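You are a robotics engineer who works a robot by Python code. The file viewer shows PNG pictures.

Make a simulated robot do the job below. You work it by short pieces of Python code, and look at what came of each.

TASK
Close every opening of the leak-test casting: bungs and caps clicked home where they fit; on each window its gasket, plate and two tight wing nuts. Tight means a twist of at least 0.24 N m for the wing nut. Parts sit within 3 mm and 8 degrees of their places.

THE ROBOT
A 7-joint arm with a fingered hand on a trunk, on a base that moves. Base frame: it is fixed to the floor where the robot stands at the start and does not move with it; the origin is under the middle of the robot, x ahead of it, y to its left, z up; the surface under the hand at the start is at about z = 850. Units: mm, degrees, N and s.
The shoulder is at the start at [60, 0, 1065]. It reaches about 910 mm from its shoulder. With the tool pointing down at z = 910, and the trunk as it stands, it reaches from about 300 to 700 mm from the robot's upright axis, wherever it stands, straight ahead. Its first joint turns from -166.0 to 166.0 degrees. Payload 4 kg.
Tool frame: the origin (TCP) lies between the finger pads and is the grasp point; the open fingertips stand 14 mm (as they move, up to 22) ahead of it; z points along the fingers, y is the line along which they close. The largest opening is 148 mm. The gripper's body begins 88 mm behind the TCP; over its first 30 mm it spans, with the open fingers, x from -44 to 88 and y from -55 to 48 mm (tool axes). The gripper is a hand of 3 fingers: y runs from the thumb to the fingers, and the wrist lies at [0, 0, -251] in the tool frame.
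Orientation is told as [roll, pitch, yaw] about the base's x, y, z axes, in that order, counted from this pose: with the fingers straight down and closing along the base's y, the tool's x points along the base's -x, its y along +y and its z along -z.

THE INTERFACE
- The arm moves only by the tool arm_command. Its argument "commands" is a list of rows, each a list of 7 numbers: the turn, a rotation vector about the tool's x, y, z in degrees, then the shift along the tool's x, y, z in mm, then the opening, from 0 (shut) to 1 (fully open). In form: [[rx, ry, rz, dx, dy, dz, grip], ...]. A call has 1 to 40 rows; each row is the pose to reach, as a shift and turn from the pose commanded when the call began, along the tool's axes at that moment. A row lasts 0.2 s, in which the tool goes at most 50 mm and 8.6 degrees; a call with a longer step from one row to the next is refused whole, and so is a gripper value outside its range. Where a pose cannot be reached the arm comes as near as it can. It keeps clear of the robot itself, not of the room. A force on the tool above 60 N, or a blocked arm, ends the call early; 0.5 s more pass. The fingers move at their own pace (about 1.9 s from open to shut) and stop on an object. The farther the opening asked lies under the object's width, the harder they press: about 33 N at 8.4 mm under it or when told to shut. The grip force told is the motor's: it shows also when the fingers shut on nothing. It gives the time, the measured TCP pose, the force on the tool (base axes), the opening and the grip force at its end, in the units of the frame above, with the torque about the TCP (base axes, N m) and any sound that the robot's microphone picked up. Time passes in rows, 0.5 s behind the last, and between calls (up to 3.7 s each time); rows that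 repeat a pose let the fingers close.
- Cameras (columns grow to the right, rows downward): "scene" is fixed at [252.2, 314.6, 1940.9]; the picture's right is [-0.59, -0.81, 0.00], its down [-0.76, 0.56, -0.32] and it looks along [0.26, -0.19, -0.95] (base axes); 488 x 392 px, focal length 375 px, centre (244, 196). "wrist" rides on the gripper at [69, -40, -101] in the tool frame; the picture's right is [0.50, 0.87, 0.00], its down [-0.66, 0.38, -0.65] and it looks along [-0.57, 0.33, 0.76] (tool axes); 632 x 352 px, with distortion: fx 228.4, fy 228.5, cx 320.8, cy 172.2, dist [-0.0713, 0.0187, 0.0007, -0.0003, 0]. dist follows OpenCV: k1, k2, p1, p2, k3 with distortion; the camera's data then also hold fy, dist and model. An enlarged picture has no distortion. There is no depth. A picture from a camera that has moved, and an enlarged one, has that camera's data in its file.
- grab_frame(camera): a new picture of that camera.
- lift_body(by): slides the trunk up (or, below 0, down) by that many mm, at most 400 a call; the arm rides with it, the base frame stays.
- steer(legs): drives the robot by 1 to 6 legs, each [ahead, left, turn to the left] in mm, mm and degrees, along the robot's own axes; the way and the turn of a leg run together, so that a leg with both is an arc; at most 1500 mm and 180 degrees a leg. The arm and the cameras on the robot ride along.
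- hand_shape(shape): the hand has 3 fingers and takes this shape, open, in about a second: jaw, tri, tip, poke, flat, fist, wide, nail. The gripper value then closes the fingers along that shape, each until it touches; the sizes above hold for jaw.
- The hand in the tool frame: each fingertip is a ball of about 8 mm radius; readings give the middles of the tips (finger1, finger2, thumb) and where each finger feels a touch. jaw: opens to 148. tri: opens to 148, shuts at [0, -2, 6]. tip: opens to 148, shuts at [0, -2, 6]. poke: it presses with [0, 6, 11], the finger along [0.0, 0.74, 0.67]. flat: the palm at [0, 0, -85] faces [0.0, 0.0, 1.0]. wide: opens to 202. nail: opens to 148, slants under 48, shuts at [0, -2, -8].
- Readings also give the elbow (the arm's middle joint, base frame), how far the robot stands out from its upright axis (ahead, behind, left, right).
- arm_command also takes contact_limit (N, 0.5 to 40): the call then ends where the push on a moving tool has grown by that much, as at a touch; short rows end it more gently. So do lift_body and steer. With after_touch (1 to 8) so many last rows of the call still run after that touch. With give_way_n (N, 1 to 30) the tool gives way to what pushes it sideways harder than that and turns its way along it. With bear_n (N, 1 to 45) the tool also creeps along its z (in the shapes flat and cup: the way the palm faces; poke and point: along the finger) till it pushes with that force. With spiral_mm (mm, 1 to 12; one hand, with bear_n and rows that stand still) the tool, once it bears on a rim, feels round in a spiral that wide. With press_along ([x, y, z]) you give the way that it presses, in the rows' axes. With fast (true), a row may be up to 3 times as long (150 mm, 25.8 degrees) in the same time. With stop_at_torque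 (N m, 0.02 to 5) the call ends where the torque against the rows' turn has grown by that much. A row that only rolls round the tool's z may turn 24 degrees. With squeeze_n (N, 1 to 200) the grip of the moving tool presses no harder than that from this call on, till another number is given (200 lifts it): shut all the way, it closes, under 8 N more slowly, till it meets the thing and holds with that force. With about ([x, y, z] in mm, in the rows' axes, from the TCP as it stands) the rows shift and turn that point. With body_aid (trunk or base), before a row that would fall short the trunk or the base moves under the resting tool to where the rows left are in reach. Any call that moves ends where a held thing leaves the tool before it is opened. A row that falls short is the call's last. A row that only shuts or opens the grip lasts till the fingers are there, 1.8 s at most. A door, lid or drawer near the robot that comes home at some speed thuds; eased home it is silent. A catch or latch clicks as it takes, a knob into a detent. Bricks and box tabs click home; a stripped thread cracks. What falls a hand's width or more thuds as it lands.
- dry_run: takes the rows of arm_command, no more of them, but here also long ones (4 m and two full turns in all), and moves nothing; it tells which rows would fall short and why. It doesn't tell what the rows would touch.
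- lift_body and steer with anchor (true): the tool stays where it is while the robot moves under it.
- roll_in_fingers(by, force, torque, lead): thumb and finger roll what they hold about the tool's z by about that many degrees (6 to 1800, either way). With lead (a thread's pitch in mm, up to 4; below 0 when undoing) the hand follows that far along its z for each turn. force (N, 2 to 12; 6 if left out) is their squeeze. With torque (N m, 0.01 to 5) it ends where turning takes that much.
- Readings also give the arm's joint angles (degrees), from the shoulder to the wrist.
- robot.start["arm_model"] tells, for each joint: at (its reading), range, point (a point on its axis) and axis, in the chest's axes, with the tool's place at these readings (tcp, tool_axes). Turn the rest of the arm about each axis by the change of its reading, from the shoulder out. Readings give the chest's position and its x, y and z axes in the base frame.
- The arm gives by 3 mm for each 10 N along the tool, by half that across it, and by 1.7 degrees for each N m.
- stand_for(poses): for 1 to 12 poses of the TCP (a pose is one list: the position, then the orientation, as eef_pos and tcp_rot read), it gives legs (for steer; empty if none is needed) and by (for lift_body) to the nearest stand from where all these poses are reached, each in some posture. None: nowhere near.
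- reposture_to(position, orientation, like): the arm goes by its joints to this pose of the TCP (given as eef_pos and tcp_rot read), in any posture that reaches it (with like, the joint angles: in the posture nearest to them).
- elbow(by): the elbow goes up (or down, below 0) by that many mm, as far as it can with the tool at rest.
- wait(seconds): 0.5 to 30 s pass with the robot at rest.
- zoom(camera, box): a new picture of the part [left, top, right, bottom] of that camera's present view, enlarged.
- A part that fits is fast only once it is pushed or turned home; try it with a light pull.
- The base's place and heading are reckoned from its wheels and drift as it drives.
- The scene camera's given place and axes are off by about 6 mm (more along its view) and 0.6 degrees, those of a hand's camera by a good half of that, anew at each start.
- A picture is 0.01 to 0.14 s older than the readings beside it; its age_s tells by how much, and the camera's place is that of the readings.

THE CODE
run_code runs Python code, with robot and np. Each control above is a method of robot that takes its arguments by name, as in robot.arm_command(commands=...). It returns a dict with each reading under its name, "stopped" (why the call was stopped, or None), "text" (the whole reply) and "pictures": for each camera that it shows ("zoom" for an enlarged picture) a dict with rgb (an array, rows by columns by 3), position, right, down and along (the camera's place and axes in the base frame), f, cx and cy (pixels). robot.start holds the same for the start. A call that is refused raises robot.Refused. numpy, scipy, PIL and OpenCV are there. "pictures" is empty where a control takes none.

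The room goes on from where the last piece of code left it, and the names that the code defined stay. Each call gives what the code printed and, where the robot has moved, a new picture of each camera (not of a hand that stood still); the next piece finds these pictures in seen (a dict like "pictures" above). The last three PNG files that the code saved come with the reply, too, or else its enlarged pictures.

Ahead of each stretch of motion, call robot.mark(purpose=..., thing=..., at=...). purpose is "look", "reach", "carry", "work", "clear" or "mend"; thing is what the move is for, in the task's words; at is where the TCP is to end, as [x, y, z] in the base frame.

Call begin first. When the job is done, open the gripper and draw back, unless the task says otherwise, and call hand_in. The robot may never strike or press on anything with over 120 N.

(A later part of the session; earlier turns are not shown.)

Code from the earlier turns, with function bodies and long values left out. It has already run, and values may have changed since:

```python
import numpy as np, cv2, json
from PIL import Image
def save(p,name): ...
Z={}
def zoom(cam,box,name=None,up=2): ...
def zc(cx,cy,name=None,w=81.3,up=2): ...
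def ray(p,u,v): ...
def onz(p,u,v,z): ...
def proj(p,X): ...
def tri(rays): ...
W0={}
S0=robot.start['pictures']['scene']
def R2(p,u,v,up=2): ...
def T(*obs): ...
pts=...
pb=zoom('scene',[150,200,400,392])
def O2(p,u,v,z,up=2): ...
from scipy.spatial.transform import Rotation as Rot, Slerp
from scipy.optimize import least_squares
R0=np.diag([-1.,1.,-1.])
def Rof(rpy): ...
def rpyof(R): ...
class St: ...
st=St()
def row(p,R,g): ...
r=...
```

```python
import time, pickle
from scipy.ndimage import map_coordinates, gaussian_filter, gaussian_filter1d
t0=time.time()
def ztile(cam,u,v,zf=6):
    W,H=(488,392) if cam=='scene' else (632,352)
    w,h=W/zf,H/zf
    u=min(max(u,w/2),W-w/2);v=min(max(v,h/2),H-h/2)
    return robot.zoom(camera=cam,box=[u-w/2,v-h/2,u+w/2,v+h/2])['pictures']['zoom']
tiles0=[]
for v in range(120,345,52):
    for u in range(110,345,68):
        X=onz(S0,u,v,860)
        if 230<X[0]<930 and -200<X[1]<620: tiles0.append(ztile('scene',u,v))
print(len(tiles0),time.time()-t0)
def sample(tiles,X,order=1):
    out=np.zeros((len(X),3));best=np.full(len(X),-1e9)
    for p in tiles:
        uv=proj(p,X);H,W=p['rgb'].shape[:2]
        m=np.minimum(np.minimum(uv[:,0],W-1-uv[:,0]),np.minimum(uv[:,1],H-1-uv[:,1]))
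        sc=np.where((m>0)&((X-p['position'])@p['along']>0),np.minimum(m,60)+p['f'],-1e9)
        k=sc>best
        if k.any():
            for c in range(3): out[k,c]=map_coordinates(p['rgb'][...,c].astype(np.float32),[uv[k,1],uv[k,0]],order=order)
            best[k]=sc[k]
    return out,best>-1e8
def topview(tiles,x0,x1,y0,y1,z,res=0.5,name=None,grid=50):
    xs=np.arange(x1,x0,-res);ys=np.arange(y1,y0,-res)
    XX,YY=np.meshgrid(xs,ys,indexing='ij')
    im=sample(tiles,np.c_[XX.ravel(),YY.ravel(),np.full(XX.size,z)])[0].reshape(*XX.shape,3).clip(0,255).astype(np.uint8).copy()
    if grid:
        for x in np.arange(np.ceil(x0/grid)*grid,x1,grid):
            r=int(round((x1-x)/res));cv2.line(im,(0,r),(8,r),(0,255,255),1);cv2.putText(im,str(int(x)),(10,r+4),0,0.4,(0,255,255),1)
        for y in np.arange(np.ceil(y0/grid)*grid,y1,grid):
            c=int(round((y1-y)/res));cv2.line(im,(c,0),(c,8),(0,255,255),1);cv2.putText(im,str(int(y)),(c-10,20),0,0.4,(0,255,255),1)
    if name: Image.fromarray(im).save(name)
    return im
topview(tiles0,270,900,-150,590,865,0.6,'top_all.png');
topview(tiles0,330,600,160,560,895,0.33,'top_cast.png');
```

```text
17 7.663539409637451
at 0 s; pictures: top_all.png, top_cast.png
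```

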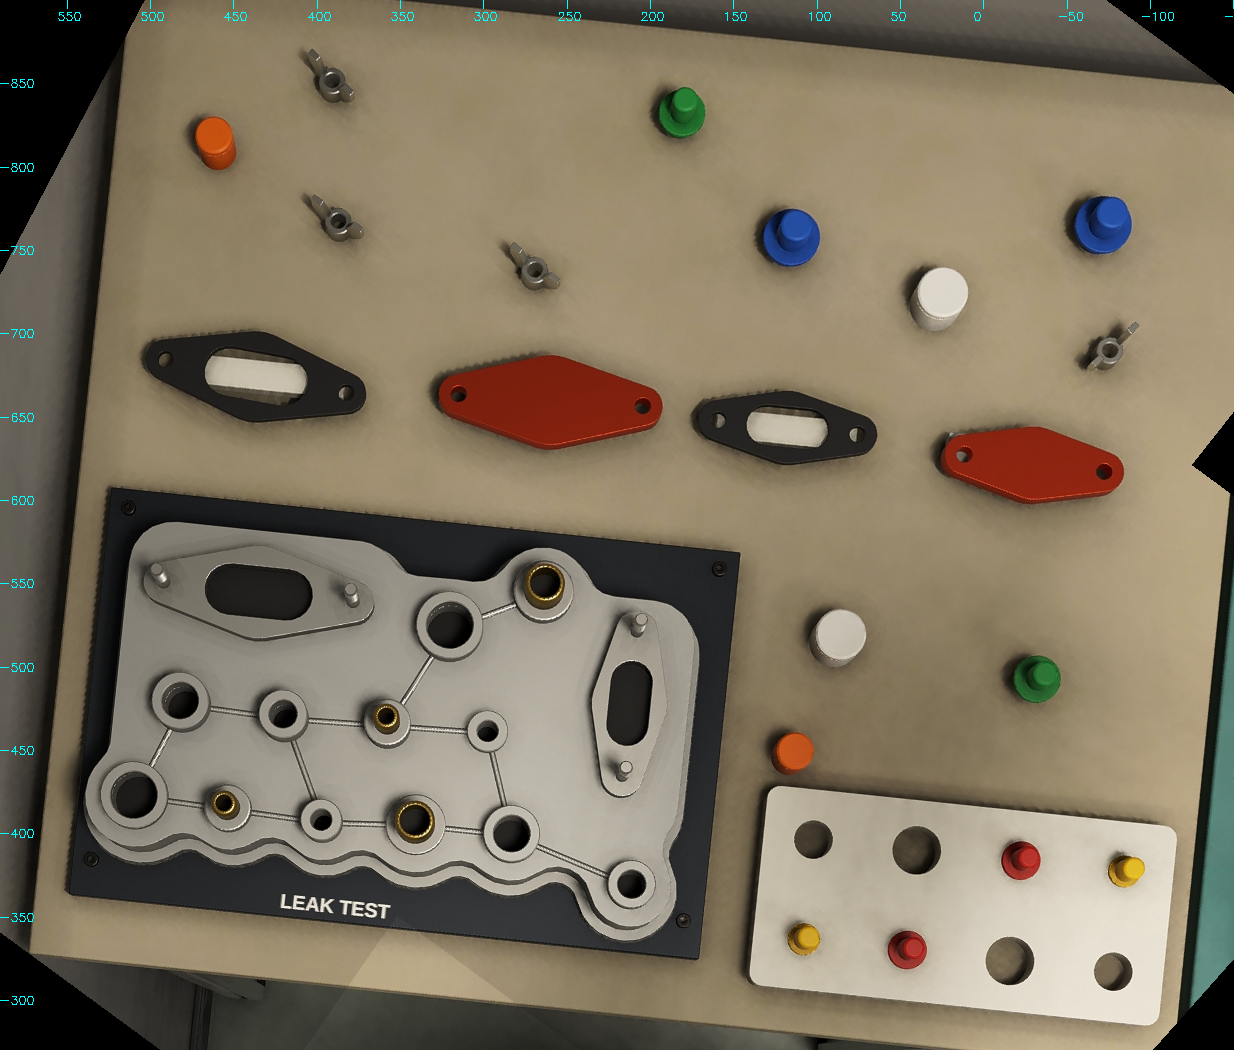

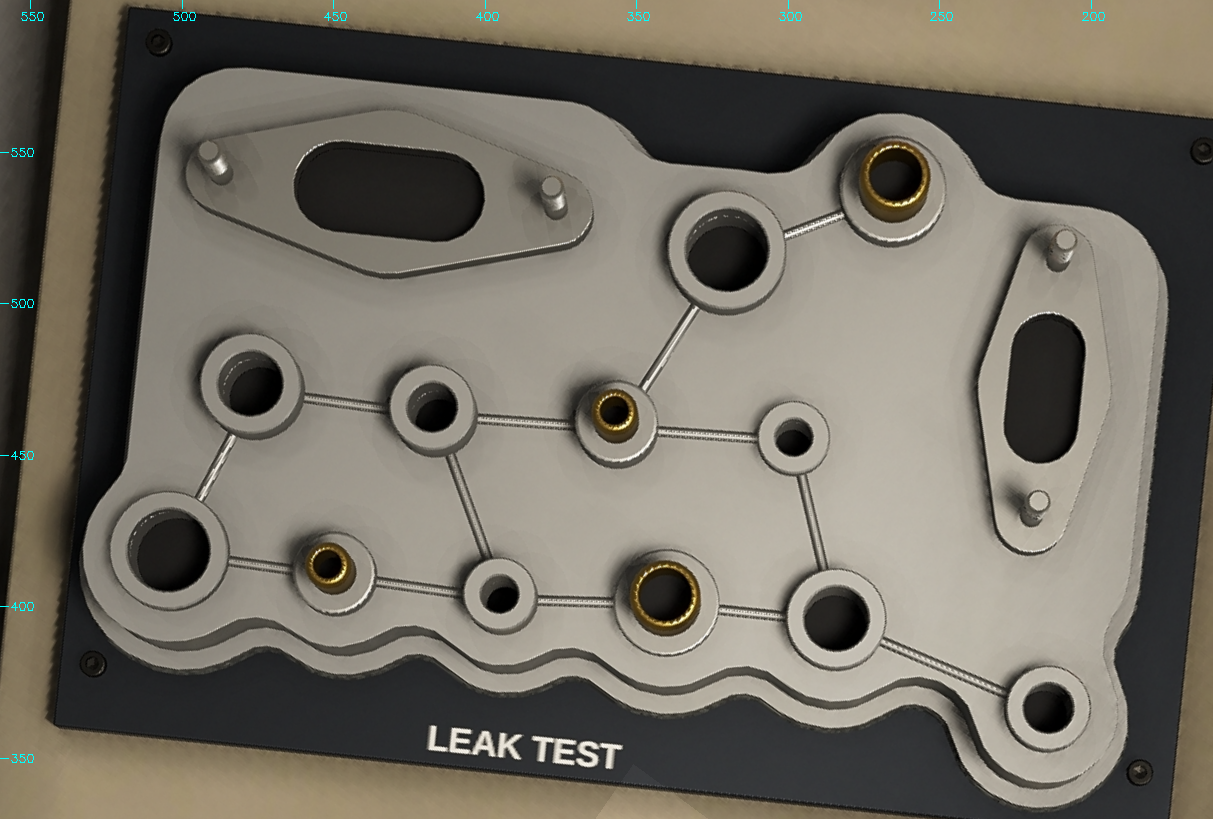

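```python
def fitcirc(tiles,c,r,win=2.0,n=120,angs=None,iters=3,fixr=False,sign=0,sig=0.2):
    c=np.array(c,float);th=np.linspace(0,2*np.pi,n,endpoint=False) if angs is None else np.radians(np.linspace(*angs,n))
    for it in range(iters):
        w=max(win/(1.8**it),0.7);rs=np.arange(-w-0.6,w+0.6,0.05)
        d=np.c_[np.cos(th),np.sin(th),0*th]
        X=c+(r+rs)[None,:,None]*d[:,None,:]
        col,ok=sample(tiles,X.reshape(-1,3));col=col.reshape(n,len(rs),3);ok=ok.reshape(n,-1).all(1)
        g=gaussian_filter1d(col,sig/0.05,axis=1,order=1,mode='nearest')/0.05
        G=np.linalg.norm(g,axis=2) if sign==0 else np.maximum(sign*g.sum(2)/1.73,0)
        G[:,np.abs(rs)>w]=0
        k=G.argmax(1);s=G.max(1);ok&=s>6
        if ok.sum()<12: return None
        P=(c+(r+rs[k])[:,None]*d)[ok,:2];wt=np.sqrt(np.minimum(s[ok],40)/40)
        f=lambda q:(np.hypot(*(P-q[:2]).T)-(r if fixr else q[2]))*wt
        best=None
        rng=np.random.default_rng(0)
        q0=np.array([c[0],c[1],r]);bs=(np.abs(f(q0))<0.25).sum()
        for _ in range(150):
            i=rng.choice(len(P),3,replace=False);A=np.c_[2*P[i],np.ones(3)]
            try: s3=np.linalg.solve(A,(P[i]**2).sum(1))
            except: continue
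            q=np.array([s3[0],s3[1],np.sqrt(max(s3[2]+s3[0]**2+s3[1]**2,0))])
            if abs(q[2]-r)>w: continue
            sc=(np.abs(f(q))<0.25).sum()
            if sc>bs: bs,q0=sc,q
        q=least_squares(f,q0,loss='cauchy',f_scale=0.12).x
        c[:2]=q[:2]; r=r if fixr else q[2]
    res=np.abs(f(q))
    return dict(c=c,r=r,inl=(res<0.25).sum()/n,rms=float(np.sqrt(np.mean(res[res<0.25]**2))) if (res<0.25).any() else 9)
def drawc(tiles,fits,name,half=24,res=0.2,cols=6):
    ims=[]
    for k,f in fits.items():
        if f is None: continue
        c=f['c'];im=topview(tiles,c[0]-half,c[0]+half,c[1]-half,c[1]+half,c[2],res,grid=0)
        N=int(2*half/res);im=im[:N,:N].copy()
        for a in np.arange(0,6.28,0.25):
            cv2.circle(im,(int(round(half/res+f['r']/res*np.cos(a))),int(round(half/res+f['r']/res*np.sin(a)))),1,(255,0,255),-1)
        cv2.putText(im,k,(3,14),0,0.5,(0,255,255),1);ims.append(im)
    while len(ims)%cols: ims.append(np.zeros_like(ims[0]))
    Image.fromarray(np.vstack([np.hstack(ims[i:i+cols]) for i in range(0,len(ims),cols)])).save(name)
def slide(p,X,z):  # same ray, other height
    o=p['position'];X=np.array(X,float);return o+(X-o)*(z-o[2])/(X[2]-o[2])
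cv=lambda col,rw,z:slide(S0,[600-rw*.33,560-col*.33,895],z)
av=lambda col,rw,z:slide(S0,[900-rw*.6,590-col*.6,865],z)
F0={'B1':(cv(170,551,895),13.5),'G1':(cv(251,384,895),10.7),'R1':(cv(432,407,895),8.3),'Y1':(cv(499,594,895),6.3),
'B2':(cv(726,249,895),13.5),'Y2':(cv(793,437,895),6.3),'G2':(cv(836,617,895),10.7),'R2':(cv(1048,707,895),8.3),
'S1':(cv(327,565,912),7),'S2':(cv(613,410,912),7),'L1':(cv(894,173,912),11),'L2':(cv(665,596,912),11),
'tA':(cv(208,149,918),3),'tB':(cv(551,185,918),3),'tC':(cv(1065,240,918),3),'tD':(cv(1038,501,918),3),
'h1':(av(1113,971,863),11.5),'h2':(av(1010,961,863),14.5),'h3':(av(917,850,863),14.5),'h4':(av(813,839,863),11.5)}
fs={k:fitcirc(tiles0,c,r,win=1.2) for k,(c,r) in F0.items()}
for k,f in fs.items(): print(k,f)
drawc(tiles0,fs,'fits.png',half=22,cols=5)
```

```text
B1 {'c': array([418.5 , 504.38, 895.  ]), 'r': np.float64(13.729040671538394), 'inl': np.float64(0.7416666666666667), 'rms': 0.09407328738584854}
G1 {'c': array([473.56, 477.36, 895.  ]), 'r': np.float64(10.765185522013528), 'inl': np.float64(0.825), 'rms': 0.09893743512607842}
R1 {'c': array([465.77, 417.29, 895.  ]), 'r': np.float64(8.307470277105091), 'inl': np.float64(0.7666666666666667), 'rms': 0.12140901446963534}
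Y1 {'c': array([404.2 , 395.33, 895.  ]), 'r': np.float64(6.580917229115103), 'inl': np.float64(0.8333333333333334), 'rms': 0.08086617101635185}
B2 {'c': array([517.57, 320.14, 895.  ]), 'r': np.float64(13.736723150327416), 'inl': np.float64(0.8166666666666667), 'rms': 0.10708557165042344}
Y2 {'c': array([455.77, 298.02, 895.  ]), 'r': np.float64(6.302463419391315), 'inl': np.float64(0.7833333333333333), 'rms': 0.1315259127834065}
G2 {'c': array([396.14, 284.1 , 895.  ]), 'r': np.float64(11.050098105338773), 'inl': np.float64(0.8), 'rms': 0.0889992647023493}
R2 {'c': array([366.54, 214.09, 895.  ]), 'r': np.float64(8.550641699397067), 'inl': np.float64(0.9416666666666667), 'rms': 0.09227102190239635}
S1 {'c': array([410.51, 449.55, 912.  ]), 'r': np.float64(5.523868209090523), 'inl': np.float64(0.5916666666666667), 'rms': 0.11950624694961857}
S2 {'c': array([461.51, 355.48, 912.  ]), 'r': np.float64(6.138405588286024), 'inl': np.float64(0.6083333333333333), 'rms': 0.10709590170493406}
L1 {'c': array([538.09, 265.02, 912.  ]), 'r': np.float64(10.58269374262417), 'inl': np.float64(0.6166666666666667), 'rms': 0.11517657613419634}
L2 {'c': array([400.74, 339.87, 912.  ]), 'r': np.float64(9.470130089418648), 'inl': np.float64(0.6083333333333333), 'rms': 0.11257672321141735}
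tA {'c': array([543.93, 487.46, 918.  ]), 'r': np.float64(2.9937855715011747), 'inl': np.float64(0.9833333333333333), 'rms': 0.07015660144182578}
tB {'c': array([532.31, 376.75, 918.  ]), 'r': np.float64(2.9847615282152278), 'inl': np.float64(0.9666666666666667), 'rms': 0.059853333560713}
tC {'c': array([515.1 , 210.78, 918.  ]), 'r': np.float64(2.998748405853133), 'inl': np.float64(0.9916666666666667), 'rms': 0.07529207138457293}
tD {'c': array([430.75, 219.46, 918.  ]), 'r': np.float64(2.9998427104459617), 'inl': np.float64(0.9333333333333333), 'rms': 0.06618740304605403}
h1 {'c': array([317.4, -78.4, 863. ]), 'r': np.float64(11.558670541134749), 'inl': np.float64(1.0), 'rms': 0.08304654857780171}
h2 {'c': array([323.84, -16.28, 863.  ]), 'r': np.float64(14.60080220695264), 'inl': np.float64(1.0), 'rms': 0.08685522029492754}
h3 {'c': array([390.36,  39.74, 863.  ]), 'r': np.float64(14.574391937878604), 'inl': np.float64(1.0), 'rms': 0.08382707097463436}
h4 {'c': array([396.8 , 101.81, 863.  ]), 'r': np.float64(11.554626039515826), 'inl': np.float64(0.9916666666666667), 'rms': 0.08090602101035081}
at 0 s; pictures: fits.png
```

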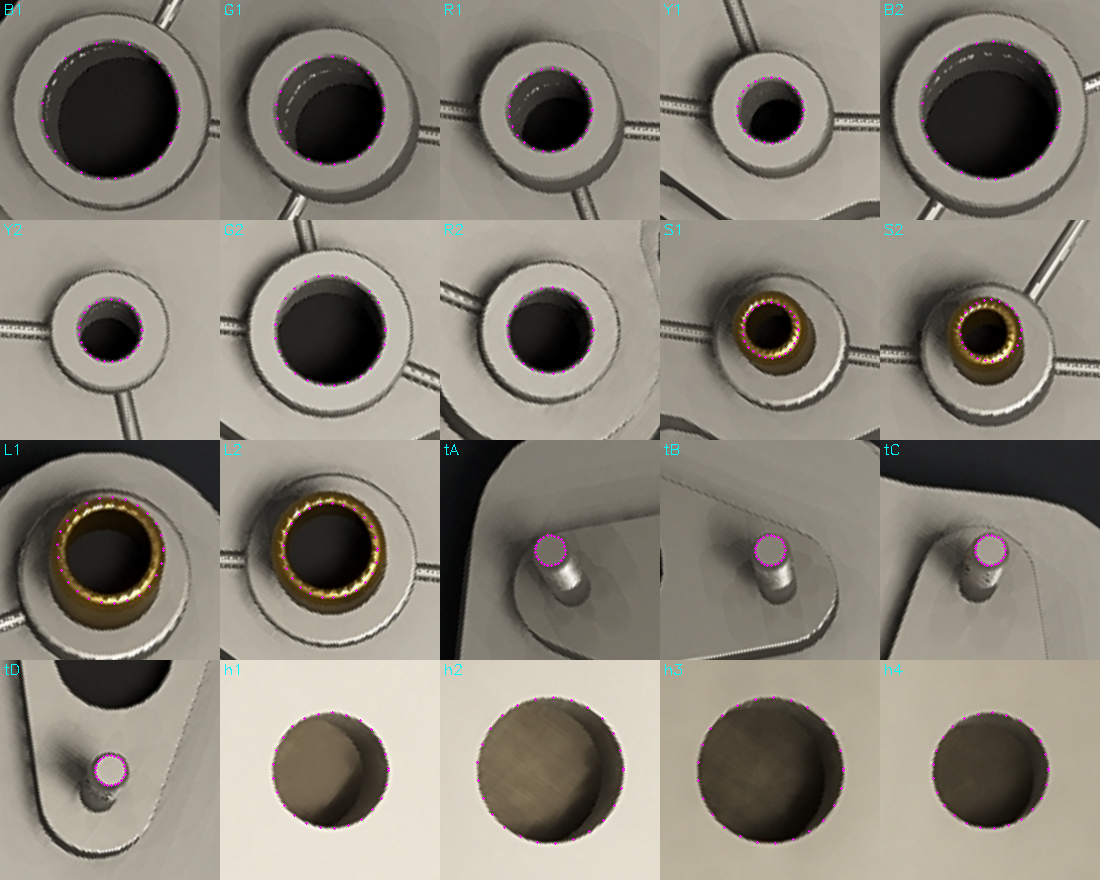

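```python
def orth(p):
    M=np.c_[p['right'],p['down'],p['along']];U,_,Vt=np.linalg.svd(M);return U@Vt
VIEWS={};FE={};RAD={}
CAL=dict(s=np.zeros(6),m=np.zeros(6),v={},b={})
def addview(name,cam,tiles,stand='A',rd=None):
    VIEWS[name]=dict(cam=cam,tiles=tiles,pos=np.array(tiles[0]['position'],float),R=orth(tiles[0]),obs={},stand=stand,rd=rd)
    return VIEWS[name]
rv=lambda w:Rot.from_rotvec(np.radians(w)).as_matrix()
def campose(name,cal=None):
    cal=cal or CAL;V=VIEWS[name]
    if V['cam']=='scene': return V['pos']+cal['s'][:3], rv(cal['s'][3:])@V['R']
    m=cal['m'];pos=V['pos']+V['R']@m[:3];R=V['R']@rv(m[3:])
    n=cal['v'].get(name,np.zeros(6));pos=pos+n[:3];R=rv(n[3:])@R
    if V['stand']!='A':
        b=cal['b'].get(V['stand'],np.zeros(6));Rb=rv(b[3:]);pos=Rb@(pos-PIV)+PIV+b[:3];R=Rb@R
    return pos,R
PIV=np.array([500.,300.,900.])
def ct(name):
    pos,R=campose(name)
    return [dict(p,position=pos,right=R[:,0],down=R[:,1],along=R[:,2]) for p in VIEWS[name]['tiles']]
def setobs(name,k,X,sig=0.15):
    pos,R=campose(name);q=R.T@(np.array(X)-pos);VIEWS[name]['obs'][k]=(q[:2]/q[2],sig)
def BA(verbose=True,vs=(0.35,0.05),only=None):
    fk=[k for k in FE if any(k in V['obs'] for V in VIEWS.values())]
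    wv=[n for n,V in VIEWS.items() if V['cam']=='wrist' and V['obs']]
    bs=sorted({VIEWS[n]['stand'] for n in wv}-{'A'})
    x0=np.r_[CAL['s'],CAL['m'],np.concatenate([CAL['v'].get(n,np.zeros(6)) for n in wv]),np.concatenate([CAL['b'].get(b,np.zeros(6)) for b in bs]+[[]]),np.concatenate([FE[k] for k in fk])]
    F00=np.array([FE[k] for k in fk])
    def un(x):
        c=dict(s=x[:6],m=x[6:12],v={n:x[12+6*i:18+6*i] for i,n in enumerate(wv)});o=12+6*len(wv)
        c['b']={b:x[o+6*i:o+6*i+6] for i,b in enumerate(bs)};o+=6*len(bs)
        return c,x[o:].reshape(-1,3)
    D={n:([fk.index(k) for k in V['obs']],np.array([o[0] for o in V['obs'].values()]),np.array([o[1] for o in V['obs'].values()])) for n,V in VIEWS.items() if V['obs']}
    def res(x,det=False):
        c,F=un(x);r=[];dd={}
        for n,(i,xy,sg) in D.items():
            pos,R=campose(n,c);q=(F[i]-pos)@R
            e=(q[:,:2]/q[:,2:]-xy)*q[:,2:]*(q[:,2:]/np.linalg.norm(q,axis=1,keepdims=True));dd[n]=e
            z=e/sg[:,None];z=z/np.sqrt(np.sqrt(1+(z**2).sum(1,keepdims=True)/4));r.append(z.ravel())
        if det: return dd
        r+=[c['s']/[6,6,9,.6,.6,.6],c['m']/[3,3,3,.4,.4,.4]]
        r+=[c['v'][n]/([vs[0]]*3+[vs[1]]*3) for n in wv]+[c['b'][b]/[15,15,1,.1,.1,2] for b in bs]
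        r.append(((F-F00)/30).ravel())
        for ks in SAMEZ:
            ii=[fk.index(k) for k in ks if k in fk]
            if len(ii)>1: r.append((F[ii,2]-F[ii,2].mean())/0.05)
        return np.concatenate(r)
    s=least_squares(res,x0,method='trf',x_scale='jac',max_nfev=40)
    c,F=un(s.x);CAL['s']=c['s'];CAL['m']=c['m'];CAL['v'].update(c['v']);CAL['b'].update(c['b'])
    for k,X in zip(fk,F): FE[k]=X
    cov=np.sqrt(np.diag(np.linalg.pinv(s.jac.T@s.jac)));cc,FS=un(cov)
    if verbose:
        print('scene',CAL['s'],'mount',CAL['m'],'+-',cc['m'],'base',CAL['b'])
        for n,e in res(s.x,True).items():
            m=np.linalg.norm(e,axis=1);ks=list(VIEWS[n]['obs'])
            if verbose>1 or n in list(D)[-3:]: print(' ',n,len(e),'rms %.2f'%np.sqrt((m**2).mean()),'worst',ks[m.argmax()],'%.2f'%m.max(),CAL['v'].get(n,''))
    return dict(zip(fk,FS))
SAMEZ=[['h1','h2','h3','h4'],['tA','tB'],['tC','tD']]
addview('s0','scene',tiles0)
for k in ['B1','G1','R1','Y1','B2','Y2','G2','R2']:
    f=fitcirc(tiles0,fs[k]['c'],fs[k]['r']+5.6,win=0.9);print(k,f['c'],round(f['r'],2),f['inl'])
    FE[k]=f['c'];RAD[k]=f['r'];setobs('s0',k,f['c'])
for k in ['tA','tB','tC','tD','h1','h2','h3','h4']:
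    FE[k]=fs[k]['c'];RAD[k]=fs[k]['r'];setobs('s0',k,FE[k],0.1)
# wrist tiles at the start pose
def wtiles(pts,zf=5,rad=22):
    base=robot.grab_frame(camera='wrist')['pictures']['wrist'];tl=[]
    und=dict(base,dist=None)
    def covered(X):
        Q=np.array(X)+np.array([[rad,0,0],[-rad,0,0],[0,rad,0],[0,-rad,0]])
        ok=np.zeros(4,bool)
        for p in tl:
            uv=proj(p,Q);H,W=p['rgb'].shape[:2];ok|=(uv[:,0]>2)&(uv[:,0]<W-3)&(uv[:,1]>2)&(uv[:,1]<H-3)
        return ok.all()
    for X in pts:
        X=np.array(X,float)
        if (X-base['position'])@base['along']<20: continue
        Q=X+np.array([[rad,0,0],[-rad,0,0],[0,rad,0],[0,-rad,0],[0,0,0]])
        uv=proj(base,Q);uu=proj(und,Q)
        if not(0<uv[4,0]<632 and 0<uv[4,1]<352) or abs(uu[4,0]-320)>420: continue
        if covered(X): continue
        sp=uv.max(0)-uv.min(0);z=min(zf,632/(sp[0]*1.35+6),352/(sp[1]*1.35+6))
        tl.append(ztile('wrist',*uv[4],max(z,1.5)))
    return tl+[base]
tw0=wtiles([FE[k] for k in FE],6)
print(len(tw0))
addview('w0','wrist',tw0)
man={'h1':(W0['a'],464,180),'h2':(W0['a'],605,293),'h3':(W0['a'],630,511),'h4':(W0['a'],739,589),'R2':(W0['b'],682,217),'G2':(W0['b'],743,324),'Y2':(W0['b'],666,411),'B2':(W0['b'],613,499),'tD':(W0['b'],601,353),'tB':(W0['b'],684,583),'tA':(W0['b'],806,649)}
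for k,o in man.items():
    a,d=R2(*o);setobs('w0',k,a+500*d,0.7)
BA();print(FE)
```

```text
B1 [418.42 504.35 895.  ] 19.31 0.6416666666666667
G1 [473.46 477.47 895.  ] 16.38 0.7166666666666667
R1 [465.89 417.65 895.  ] 13.6 0.725
Y1 [404.2  395.35 895.  ] 11.55 0.8916666666666667
B2 [517.76 320.31 895.  ] 19.1 0.725
Y2 [455.09 298.31 895.  ] 12.1 0.6666666666666666
G2 [396.11 284.2  895.  ] 16.01 0.9916666666666667
R2 [366.52 214.19 895.  ] 13.5 1.0
8
scene [ 2.08  0.38 -2.25 -0.08 -0.14  0.18] mount [ 0.61 -0.66 -0.87 -0.01  0.13  0.03] +- [2.8  2.79 2.75 0.34 0.32 0.33] base {}
  s0 16 rms 0.01 worst Y2 0.03 
  w0 11 rms 0.42 worst Y2 0.88 [-0.02 -0.    0.    0.    0.    0.  ]
{'B1': array([422.08, 503.38, 895.41]), 'G1': array([477.06, 476.72, 895.65]), 'R1': array([469.69, 417.03, 895.73]), 'Y1': array([408.24, 394.6 , 895.54]), 'B2': array([521.89, 320.1 , 895.45]), 'Y2': array([459.94, 297.9 , 892.8 ]), 'G2': array([400.54, 283.68, 895.58]), 'R2': array([371.27, 213.73, 895.48]), 'tA': array([546.83, 486.71, 920.24]), 'tB': array([535.66, 376.39, 920.24]), 'tC': array([519.59, 210.78, 918.3 ]), 'tD': array([435.33, 219.2 , 918.3 ]), 'h1': array([323.38, -79.14, 861.84]), 'h2': array([329.62, -17.  , 861.84]), 'h3': array([395.94,  39.18, 861.84]), 'h4': array([402.17, 101.27, 861.84])}
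at 0 s; pictures: 071_zoom.png, 072_zoom.png, 073_zoom.png
```

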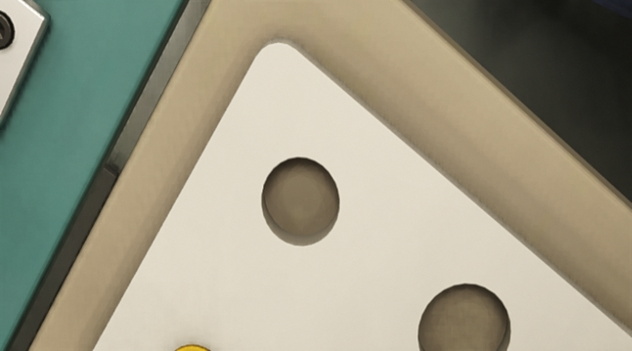

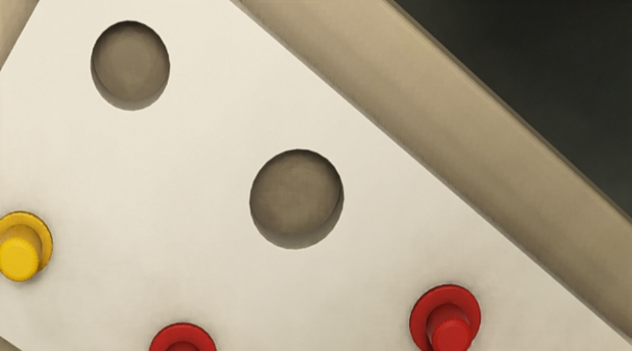

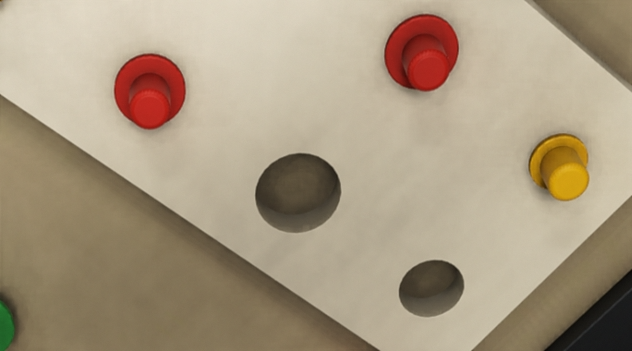

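```python
def observe(name,keys,win=1.2,mininl=0.45,draw=None,sig=0.15,half=24):
    tl=ct(name);out={}
    for k in keys:
        uv=proj(tl[-1],FE[k])[0]
        if VIEWS[name]['cam']=='wrist' and not(0<uv[0]<632 and 0<uv[1]<352 and (FE[k]-tl[-1]['position'])@tl[-1]['along']>10): continue
        f=fitcirc(tl,FE[k],RAD[k],win=win)
        if f is None: continue
        good=f['inl']>=mininl and abs(f['r']-RAD[k])<0.4
        out[k+('' if good else ' X')+' %.2f'%f['inl']]=f
        if good: setobs(name,k,f['c'],sig*(1 if f['inl']>0.8 else 2))
        else: VIEWS[name]['obs'].pop(k,None)
    if draw and out: drawc(tl,out,draw,half=half,cols=5)
    return out
RAD.update(B1=19.1,B2=19.1,G1=16.05,G2=16.05,R1=13.55,R2=13.55,Y1=11.55,Y2=11.55)
FIX=list(FE)
o=observe('w0',FIX,draw='fits.png')
for k,f in o.items(): print(k,f['c']-FE[k.split()[0]],round(f['r'],2))
BA();
```

```text
G1 X 0.24 [ 0.68 -0.61  0.  ] 16.32
R1 X 0.42 [-0.06  0.53  0.  ] 15.06
Y1 0.47 [0.9  0.07 0.  ] 11.39
B2 0.71 [1.36 2.84 0.  ] 19.44
Y2 X 0.81 [1.54 1.97 0.  ] 12.04
G2 X 0.72 [0.47 1.48 0.  ] 16.6
R2 X 0.77 [0.32 1.22 0.  ] 14.0
tA X 0.58 [-1.01 -0.03  0.  ] 1.38
tB X 0.72 [-0.55  0.11  0.  ] 0.91
tC X 0.68 [-0.04 -0.1   0.  ] 0.56
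tD X 0.67 [-1.14 -0.2   0.  ] 1.55
h1 1.00 [0.08 0.41 0.  ] 11.58
h2 1.00 [0.14 0.51 0.  ] 14.6
h3 1.00 [0.12 0.39 0.  ] 14.59
h4 1.00 [0.18 0.58 0.  ] 11.58
scene [ 3.86  1.61 -2.54 -0.17 -0.12  0.15] mount [ 0.33 -0.7  -0.96 -0.05  0.01 -0.11] +- [2.8  2.82 2.76 0.32 0.31 0.32] base {}
  s0 16 rms 0.02 worst Y1 0.05 
  w0 6 rms 0.12 worst Y1 0.24 [-0.02 -0.    0.   -0.   -0.    0.  ]
at 0 s; pictures: fits.png
```

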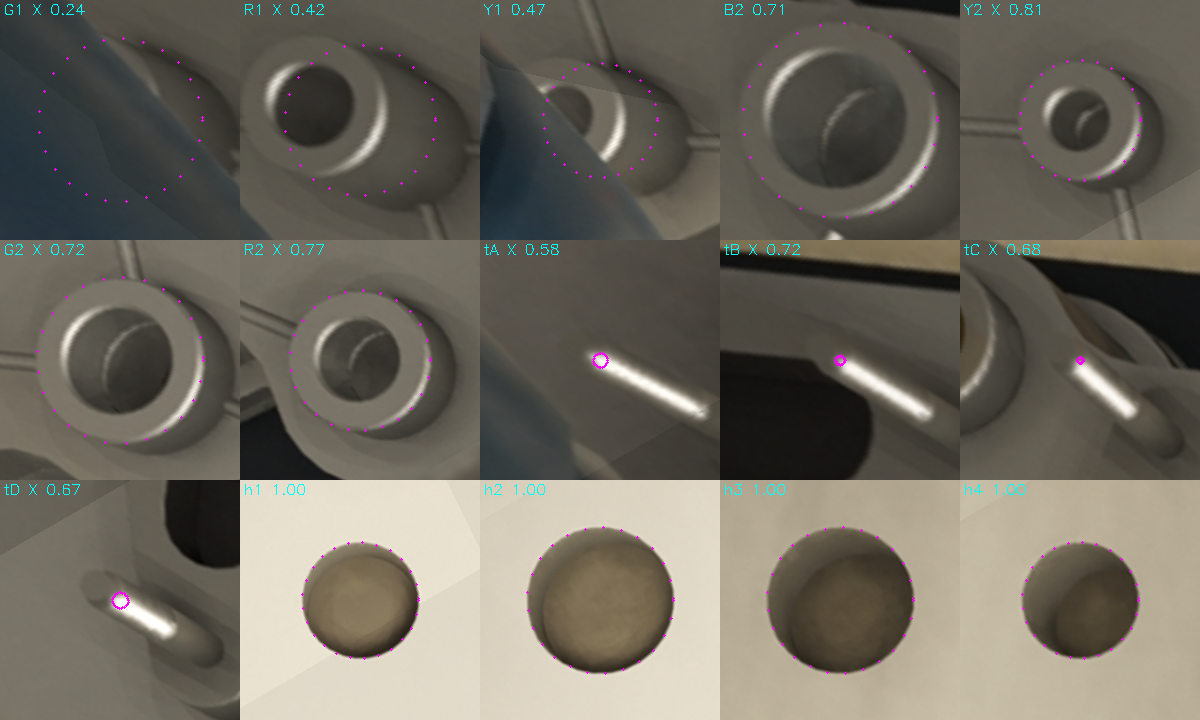

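```python
VIEWS['w0']['obs'].pop('Y1',None)
for k,f in o.items():
    if k.split()[0] in('B2','Y2','G2','R2'):
        pass
for k,oo in man.items():
    if k in('B2','Y2','G2','R2'):
        a,d=R2(*oo);q=VIEWS['w0']['R'].T@d;VIEWS['w0']['obs'][k]=(q[:2]/q[2],0.8)
BA();
def cray(name,p,u,v,up=2):
    a,d=R2(p,u,v,up);pos,R=campose(name);return pos,R@VIEWS[name]['R'].T@d
P={}
for k,a,b in [('y1',(Z['d'],687,158),(W0['a'],371,345)),('r1',(Z['d'],530,249),(W0['a'],509,441)),('r2',(Z['d'],472,496),(W0['a'],736,410)),('y2',(Z['d'],311,596),(W0['a'],850,502)),('g1',(Z['f'],781,203),(W0['a'],365,637)),('w1',(Z['f'],342,402),(W0['b'],239,300)),('o1',(Z['f'],422,682),(W0['b'],369,221))]:
    P[k],e=tri([cray('s0',*a),cray('w0',*b)]);print(k,P[k],np.round(e,2))
VIEWS['w0']['tiles']=wtiles([P[k]-[0,0,10] for k in P],6)[:-1]+VIEWS['w0']['tiles']
ims=[]
for vn in('s0','w0'):
    ims.append(np.hstack([topview(ct(vn),P[k][0]-22,P[k][0]+22,P[k][1]-22,P[k][1]+22,P[k][2],0.2,grid=0)[:220,:220] for k in P]))
Image.fromarray(np.vstack(ims)).save('parts.png')
```

```text
scene [ 2.3   0.17 -1.47 -0.08 -0.23  0.14] mount [ 0.27 -0.34 -0.59 -0.04 -0.03 -0.06] +- [2.8  2.81 2.77 0.32 0.32 0.32] base {}
  s0 16 rms 0.01 worst Y2 0.02 
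  w0 8 rms 0.31 worst Y2 0.72 [-0.01 -0.    0.   -0.   -0.    0.  ]
y1 [385.32 -85.55 878.66] [0.29 0.29]
r1 [392.06 -23.83 876.  ] [0.35 0.35]
r2 [338.44  44.51 876.74] [0.49 0.49]
y2 [344.2  106.74 877.45] [0.19 0.19]
g1 [501.29 -34.22 873.99] [0.22 0.22]
w1 [526.51  85.27 866.31] [0.12 0.12]
o1 [456.68 112.6  866.14] [0.11 0.11]
at 0 s; pictures: parts.png
```

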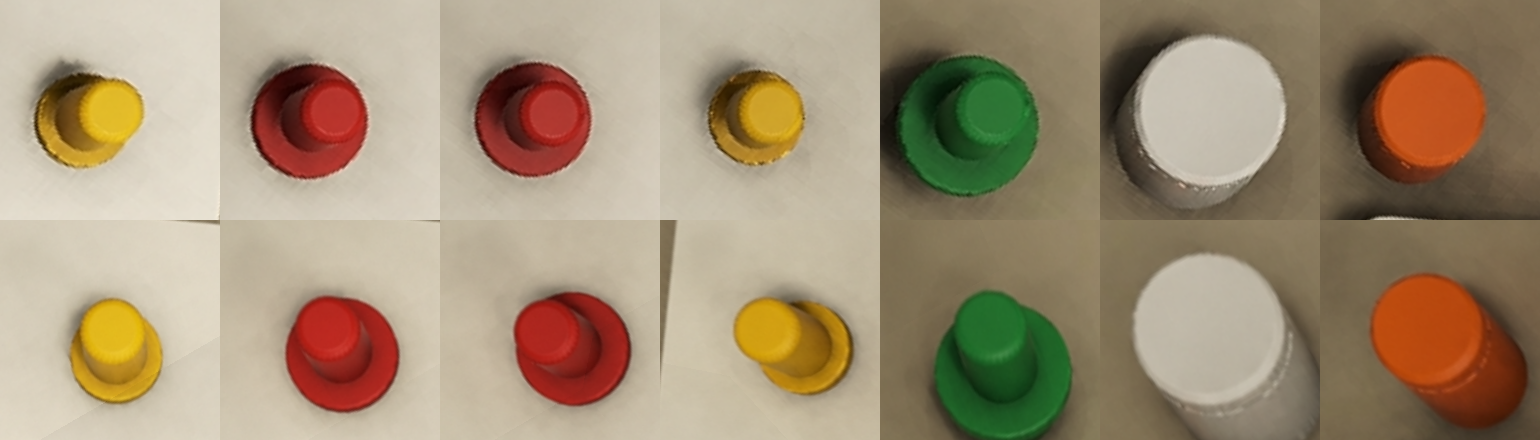

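```python
def multi(k,X,r,views,win=1.5,draw=None,mininl=0.35,it=2):
    X=np.array(X,float);out={}
    for _ in range(it):
        rays=[];rr=[]
        for vn in views:
            tl=ct(vn);f=fitcirc(tl,X,r,win=win)
            if f is None: continue
            out[vn]=f
            if f['inl']>=mininl:
                o=tl[0]['position'];d=f['c']-o;rays.append((o,d/np.linalg.norm(d)));rr.append(f['r'])
        if len(rays)>=2: X,e=tri(rays);r=np.mean(rr);win=0.9
        else: e=None
    print(k,X,'r %.2f'%r,None if e is None else np.round(e,2),{v:(round(float(f['r']),2),round(float(f['inl']),2)) for v,f in out.items()})
    return X,r,out
fl={}
for k,r in dict(y1=9.4,y2=9.4,r1=11.5,r2=11.5,g1=14).items():
    fl[k]=multi(k+' flange',P[k]-[0,0,15],r,['s0','w0'],win=2)
for k,r in dict(y1=6.3,y2=6.3,r1=6.3,r2=6.3,g1=7,w1=15,o1=11).items():
    multi(k+' top',P[k],r,['s0','w0'])
print({k:FE[k] for k in FE})
```

```text
y1 flange [385.26 -85.93 862.53] r 9.76 [0.05 0.05] {'s0': (9.73, 0.76), 'w0': (9.79, 0.78)}
y2 flange [343.87 106.83 863.18] r 9.79 [0.04 0.04] {'s0': (9.74, 0.82), 'w0': (9.84, 0.7)}
r1 flange [391.58 -23.68 862.83] r 11.77 [0. 0.] {'s0': (11.75, 0.88), 'w0': (11.78, 0.86)}
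r2 flange [337.6   44.66 863.27] r 11.77 [0.04 0.04] {'s0': (11.73, 0.95), 'w0': (11.82, 0.8)}
g1 flange [501.49 -34.38 860.42] r 14.05 [0.02 0.02] {'s0': (14.08, 0.73), 'w0': (14.02, 0.75)}
y1 top [385.35 -86.03 878.16] r 6.49 [0.03 0.03] {'s0': (6.45, 0.83), 'w0': (6.52, 0.89)}
y2 top [343.9  106.73 878.97] r 6.49 [0. 0.] {'s0': (6.4, 0.69), 'w0': (6.58, 0.82)}
r1 top [391.53 -23.8  879.15] r 6.32 [0.09 0.09] {'s0': (6.44, 0.64), 'w0': (6.2, 0.72)}
r2 top [338.44  44.33 879.55] r 6.34 [0.7 0.7] {'s0': (6.44, 0.49), 'w0': (6.24, 0.72)}
g1 top [502.22 -34.31 874.41] r 7.40 [0.32 0.32] {'s0': (7.68, 0.57), 'w0': (7.12, 0.79)}
w1 top [526.47  85.51 866.69] r 15.11 [0.01 0.01] {'s0': (15.12, 0.87), 'w0': (15.1, 0.95)}
o1 top [456.39 112.92 867.24] r 11.09 [0.02 0.02] {'s0': (11.07, 0.88), 'w0': (11.11, 0.95)}
{'B1': array([424.18, 503.21, 895.72]), 'G1': array([479.17, 476.49, 896.07]), 'R1': array([471.75, 416.76, 896.13]), 'Y1': array([410.46, 394.47, 894.33]), 'B2': array([524.33, 319.73, 894.23]), 'Y2': array([462.22, 297.52, 891.5 ]), 'G2': array([402.66, 283.32, 894.21]), 'R2': array([373.25, 213.25, 894.21]), 'tA': array([548.96, 486.41, 920.79]), 'tB': array([537.68, 376.03, 920.79]), 'tC': array([521.48, 210.32, 918.75]), 'tD': array([437.14, 218.82, 918.75]), 'h1': array([325.01, -79.84, 861.44]), 'h2': array([331.32, -17.61, 861.44]), 'h3': array([397.76,  38.53, 861.44]), 'h4': array([404.05, 100.71, 861.44])}
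at 0 s; pictures: none, as the robot has not moved
```

```python
from scipy.interpolate import CubicSpline, PchipInterpolator
LOG=[]
def upd(r,show=True):
    st.last=r;st.p=np.array(r['eef_pos'],float);st.R=Rof(r['tcp_rot']);LOG.append({k:v for k,v in r.items() if k!='pictures'})
    if show:
        print('t',r['t'],'p',r['eef_pos'],'rot',r['tcp_rot'],'F',r['wrist_force'],'T',r['torque'],'open',r['opening'],'gf',r['gripper_force'],'stopped:',r['stopped'])
        ex={k:v for k,v in r.items() if k not in robot.start and k!='pictures'}
        if ex: print('   ',ex)
    return r
def path(wps,R,vmax=40,acc=14,rotmax=7.5,blend=35,rotspan=(0,1)):
    """polyline with rounded corners, eased in and out"""
    Pn=[st.p]+[np.array(w,float) for w in wps];pts=[Pn[0]]
    for i in range(1,len(Pn)-1):
        a,b,c=Pn[i-1],Pn[i],Pn[i+1];la,lc=np.linalg.norm(b-a),np.linalg.norm(c-b)
        da=min(blend,la*(0.5 if i>1 else 0.6));dc=min(blend,lc*(0.5 if i<len(Pn)-2 else 0.6))
        s=b+(a-b)*da/max(la,1e-6);e=b+(c-b)*dc/max(lc,1e-6)
        for t in np.linspace(0,1,12): pts.append((1-t)**2*s+2*t*(1-t)*b+t*t*e)
    pts.append(Pn[-1]);pts=np.array(pts);L=np.r_[0,np.cumsum(np.linalg.norm(np.diff(pts,axis=0),axis=1)+1e-9)]
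    w=Rot.from_matrix(st.R.T@R).as_rotvec();ang=np.degrees(np.linalg.norm(w))
    for n in range(1,41):
        k=np.arange(n);v=np.minimum(np.minimum((k+0.7)*acc,(n-k-0.5)*acc),vmax)
        if v.sum()<L[-1]: continue
        u=np.cumsum(v)/v.sum();ur=np.clip((u-rotspan[0])/(rotspan[1]-rotspan[0]),0,1)
        if np.diff(np.r_[0,ur]).max()*ang<=rotmax: break
    return [(np.array([np.interp(x*L[-1],L,pts[:,j]) for j in range(3)]),st.R@Rot.from_rotvec(w*y).as_matrix(),x) for x,y in zip(u,ur)]
def go(wps,yaw=None,g=None,R=None,gat=0.0,dry=False,show=True,hold=0,pk={},**kw):
    if R is None: R=Rof([0,0,st.yaw if yaw is None else yaw])
    g1=st.g if g is None else g
    rows=[row(p,Rr,g1 if x>=gat else st.g) for p,Rr,x in path(wps,R,**pk)]
    rows+=[rows[-1]]*hold
    if dry: return robot.dry_run(commands=rows)['text'],len(rows)
    r=robot.arm_command(commands=rows,**kw);st.g=g1
    if yaw is not None: st.yaw=yaw
    return upd(r,show)
st.yaw=0
op=lambda mm:mm/148.
Y1p=np.array([385.3,-86.0,879.0])
robot.mark(purpose='reach',thing='yellow bung',at=[385.3,-86.0,878])
r=upd(robot.hand_shape(shape='tip'));print(r['fingertips'])
print(go([Y1p+[0,0,130],Y1p+[0,0,60]],yaw=-70,g=op(40),dry=True))
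r=go([Y1p+[0,0,130],Y1p+[0,0,60]],yaw=-70,g=op(40))
print(r['text'])
```

```text
t 0.9 p [317.2, -66.0, 1185.6] rot [0.0, 0.1, 0.1] F [0.5, -0.3, 0.5] T [0.0, 0.0, -0.02] open 147.9 gf 0.1 stopped: None
[[70.8, 40.4, 5.6], [-71.0, 41.3, 6.3], [-0.4, -82.0, 6.7]]
('every row is in reach\nfingertips at the last pose, as now bent (base frame): [[400.0, -6.0, 933.0], [448.0, -139.0, 934.0], [308.0, -114.0, 933.0]]', 12)
t 3.7 p [385.7, -87.0, 940.4] rot [-0.1, 0.1, -70.2] F [0.4, 0.4, -0.2] T [-0.02, -0.04, 0.03] open 39.0 gf 0.1 stopped: None
    {"joints allow a turn about the tool's z of": [210.0, -140.0]}
t: 3.7
eef_pos: [385.7, -87.0, 940.4]
tcp_rot: [-0.1, 0.1, -70.2]
wrist_force: [0.4, 0.4, -0.2]
torque: [-0.02, -0.04, 0.03]
opening: 39.0
gripper_force: 0.1
shape: tip
fingertips: [[24.5, 14.2, 6.3], [-23.7, 13.7, 5.8], [0.1, -27.9, 6.1]]
joint angles: [24.1, 8.0, 9.6, 126.9, -1.8, 45.3, -33.2]
elbow: [140.6, -29.4, 1393.6]
joints allow a turn about the tool's z of: [210.0, -140.0]
trunk travel left (down, up): [-500.0, 90.0]
robot x, y, heading: [-1.9, 0.7, -0.3]
stands out: [443.0, 285.0, 328.0, 261.0]
chest position: [-0.2, 0.2, 1065.3]
chest axes: [[1.0, 0.0, -0.0001], [0.0, 1.0, 0.0], [0.0001, 0.0, 1.0]]
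at 4 s; pictures: scene, wrist
```

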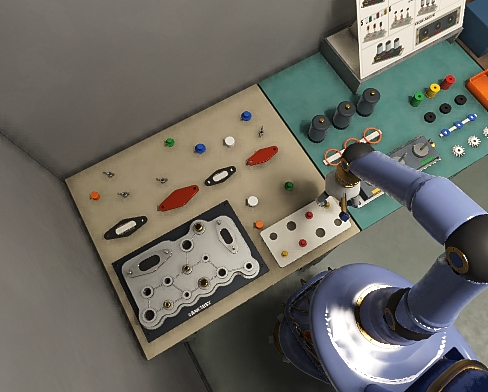

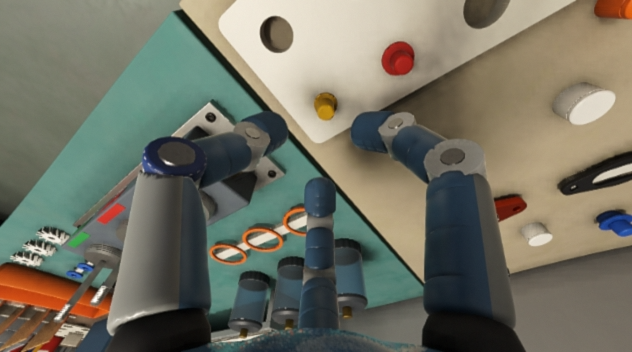

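```python
for k in ['y1','y2','r1','r2','g1']:
    FE[k]=fl[k][0].copy();RAD[k]=dict(y=9.77,r=11.77,g=14.05)[k[0]]
FE['w1']=np.array([526.47,85.51,866.69]);RAD['w1']=15.1;FE['o1']=np.array([456.39,112.92,867.24]);RAD['o1']=11.1
for k in ['y1','y2','r1','r2']: FE[k+'t']=FE[k]+[0,0,16];RAD[k+'t']=6.48
LOOSE=['y1','y2','r1','r2','g1','w1','o1','y1t','y2t']
for vn in('s0','w0'): observe(vn,LOOSE,mininl=0.6)
SAMEZ.append(['y1','y2','r1','r2'])
BA();
NV=[0]
def look(keys,win=1.5,draw='fits.png',stand=None,extra=[],mininl=0.5,zf=5):
    NV[0]+=1;n='w%d'%NV[0]
    tl=wtiles([FE[k] for k in keys]+list(extra),zf)
    addview(n,'wrist',tl,stand or st.stand,rd={k:v for k,v in st.last.items() if k!='pictures'})
    o=observe(n,keys,win=win,draw=draw,mininl=mininl)
    for k,f in o.items(): print('  ',k,(f['c']-FE[k.split()[0]])[:2],round(f['r'],2))
    return n
st.stand='A'
n=look(['y1','y1t','h1','h2','h3','r1','g1','w1','o1'],win=3)
```

```text
scene [ 1.78  0.59 -1.26 -0.1  -0.3   0.13] mount [ 0.21 -0.42 -0.47 -0.14 -0.07 -0.09] +- [2.69 2.67 2.66 0.25 0.28 0.27] base {}
  s0 25 rms 0.02 worst y1 0.07 
  w0 17 rms 0.22 worst Y2 0.70 [-0.01 -0.    0.   -0.   -0.    0.  ]
   y1 0.58 [3.03 1.01] 9.67
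   y1t 0.65 [2.68 1.34] 6.61
   h1 1.00 [1.79 1.5 ] 11.76
   h3 0.55 [2.91 3.26] 14.89
   r1 0.80 [2.79 2.28] 11.98
   g1 X 0.37 [0.86 1.23] 13.31
   w1 X 0.49 [3.35 3.14] 15.69
at 4 s; pictures: fits.png
```

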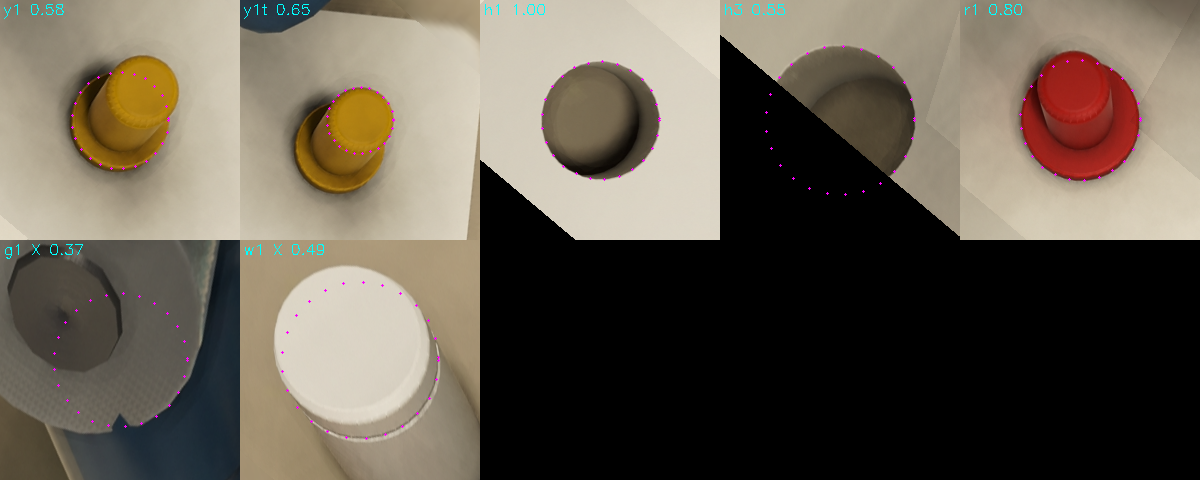

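```python
BA();
for _ in range(2):
    o=observe(n,['y1','y1t','h1','h3','r1','w1'],win=2,draw='fits.png',mininl=0.5)
    sg=BA()
for k,f in o.items(): print('  ',k,(f['c']-FE[k.split()[0]])[:2],round(f['r'],2))
for k in ['y1','y1t','h1','r1','Y2']: print(k,FE[k],sg[k])
```

```text
scene [ 2.92 -1.66 -5.85 -0.14 -0.39  0.16] mount [-1.08  0.71  0.63 -0.29 -0.05 -0.14] +- [1.43 2.09 2.13 0.2  0.26 0.26] base {}
  s0 25 rms 0.04 worst y1 0.17 
  w0 17 rms 0.21 worst Y2 0.71 [ 0.01  0.03  0.07  0.   -0.01  0.  ]
  w1 5 rms 0.15 worst y1 0.33 [-0.03 -0.02 -0.07  0.    0.   -0.  ]
scene [ 2.3  -1.91 -6.11 -0.14 -0.46  0.14] mount [-0.4   1.25  0.37 -0.32 -0.16 -0.18] +- [1.11 2.09 2.13 0.19 0.23 0.25] base {}
  s0 25 rms 0.03 worst y1 0.16 
  w0 17 rms 0.21 worst Y2 0.69 [ 0.01  0.02  0.05  0.01 -0.01  0.01]
  w1 6 rms 0.14 worst y1 0.30 [-0.02 -0.02 -0.05 -0.    0.01 -0.01]
scene [ 2.33 -1.93 -6.1  -0.14 -0.46  0.13] mount [-0.4   1.35  0.3  -0.32 -0.17 -0.18] +- [1.11 2.09 2.13 0.19 0.23 0.25] base {}
  s0 25 rms 0.03 worst y1 0.16 
  w0 17 rms 0.21 worst Y2 0.69 [ 0.01  0.02  0.05  0.01 -0.01  0.01]
  w1 6 rms 0.14 worst y1 0.29 [-0.01 -0.02 -0.04 -0.    0.01 -0.  ]
   y1 0.69 [ 0.22 -0.22] 9.45
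   y1t 0.66 [-0.06  0.09] 6.44
   h1 1.00 [-0.01  0.04] 11.49
   h3 0.55 [-0.13 -0.08] 14.49
   r1 0.79 [-0.06  0.01] 11.71
   w1 0.79 [0.14 0.2 ] 15.1
y1 [388.45 -85.94 868.07] [0.89 0.89 2.89]
y1t [388.41 -85.96 883.35] [0.84 0.86 2.89]
h1 [328.69 -79.84 866.54] [0.82 0.87 2.88]
r1 [394.68 -24.18 868.07] [0.98 1.02 2.89]
Y2 [464.66 294.37 896.5 ] [2.35 2.13 3.17]
at 4 s; pictures: fits.png
```

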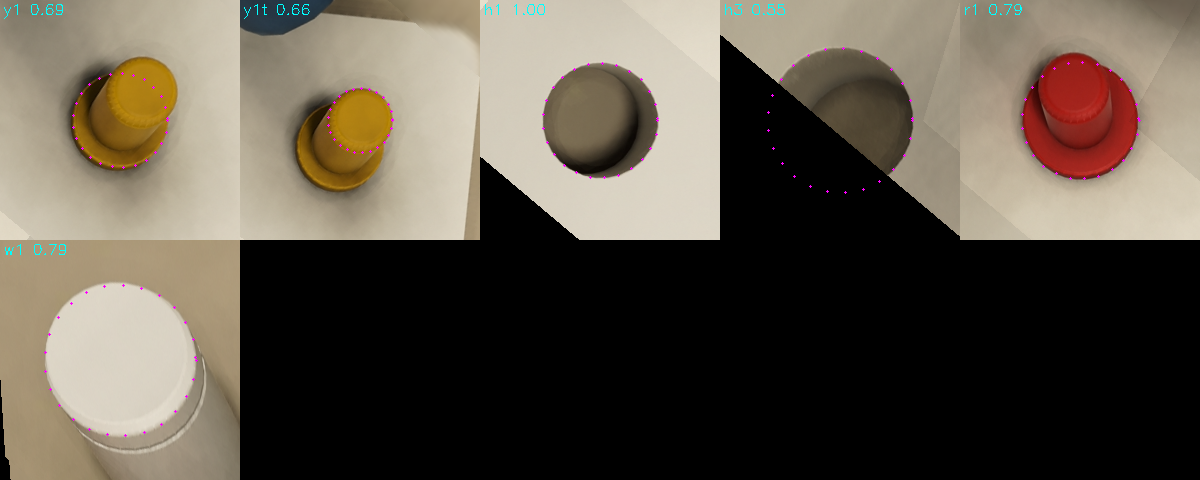

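```python
def grip(g,n=1,show=True,**kw):
    r=robot.arm_command(commands=[[0,0,0,0,0,0,float(g)]]*n,**kw);st.g=g;upd(r,show)
    if show: print('   tips',r['fingertips'])
    return r
r=go([[388.4,-86.0,883.5]],g=op(32))
r=grip(0)
print(r['text'])
```

```text
t 4.7 p [387.6, -86.5, 882.1] rot [0.0, 0.0, -70.1] F [0.0, -0.5, -1.3] T [0.02, 0.03, -0.03] open 30.8 gf 0.0 stopped: None
    {"joints allow a turn about the tool's z of": [270.0, -200.0]}
t 6.0 p [387.2, -86.6, 881.8] rot [0.1, 0.0, -70.1] F [-0.5, 0.6, -0.7] T [0.02, 0.03, -0.01] open 7.7 gf 23.2 stopped: None
    {'mean force': [-0.14, -0.2, 0.13], 'touch': [[6.2, 4.2, 6.4], [-5.9, 3.3, 5.3], [0.9, -5.0, 5.8]], "joints allow a turn about the tool's z of": [270.0, -200.0]}
   tips [[9.8, 7.3, 6.7], [-9.7, 5.8, 4.8], [0.6, -9.9, 5.6]]
t: 6.0
eef_pos: [387.2, -86.6, 881.8]
tcp_rot: [0.1, 0.0, -70.1]
wrist_force: [-0.5, 0.6, -0.7]
mean force: [-0.14, -0.2, 0.13]
torque: [0.02, 0.03, -0.01]
opening: 7.7
gripper_force: 23.2
shape: tip
fingertips: [[9.8, 7.3, 6.7], [-9.7, 5.8, 4.8], [0.6, -9.9, 5.6]]
touch: [[6.2, 4.2, 6.4], [-5.9, 3.3, 5.3], [0.9, -5.0, 5.8]]
joint angles: [22.6, 15.8, 8.7, 130.0, -4.3, 34.3, -30.6]
elbow: [175.9, -43.6, 1382.6]
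joints allow a turn about the tool's z of: [270.0, -200.0]
trunk travel left (down, up): [-500.0, 90.0]
robot x, y, heading: [-1.9, 0.7, -0.3]
stands out: [439.0, 285.0, 328.0, 261.0]
chest position: [-0.3, 0.3, 1065.3]
chest axes: [[1.0, 0.0, 0.0], [0.0, 1.0, -0.0001], [0.0, 0.0001, 1.0]]
at 6 s; pictures: scene, wrist
```

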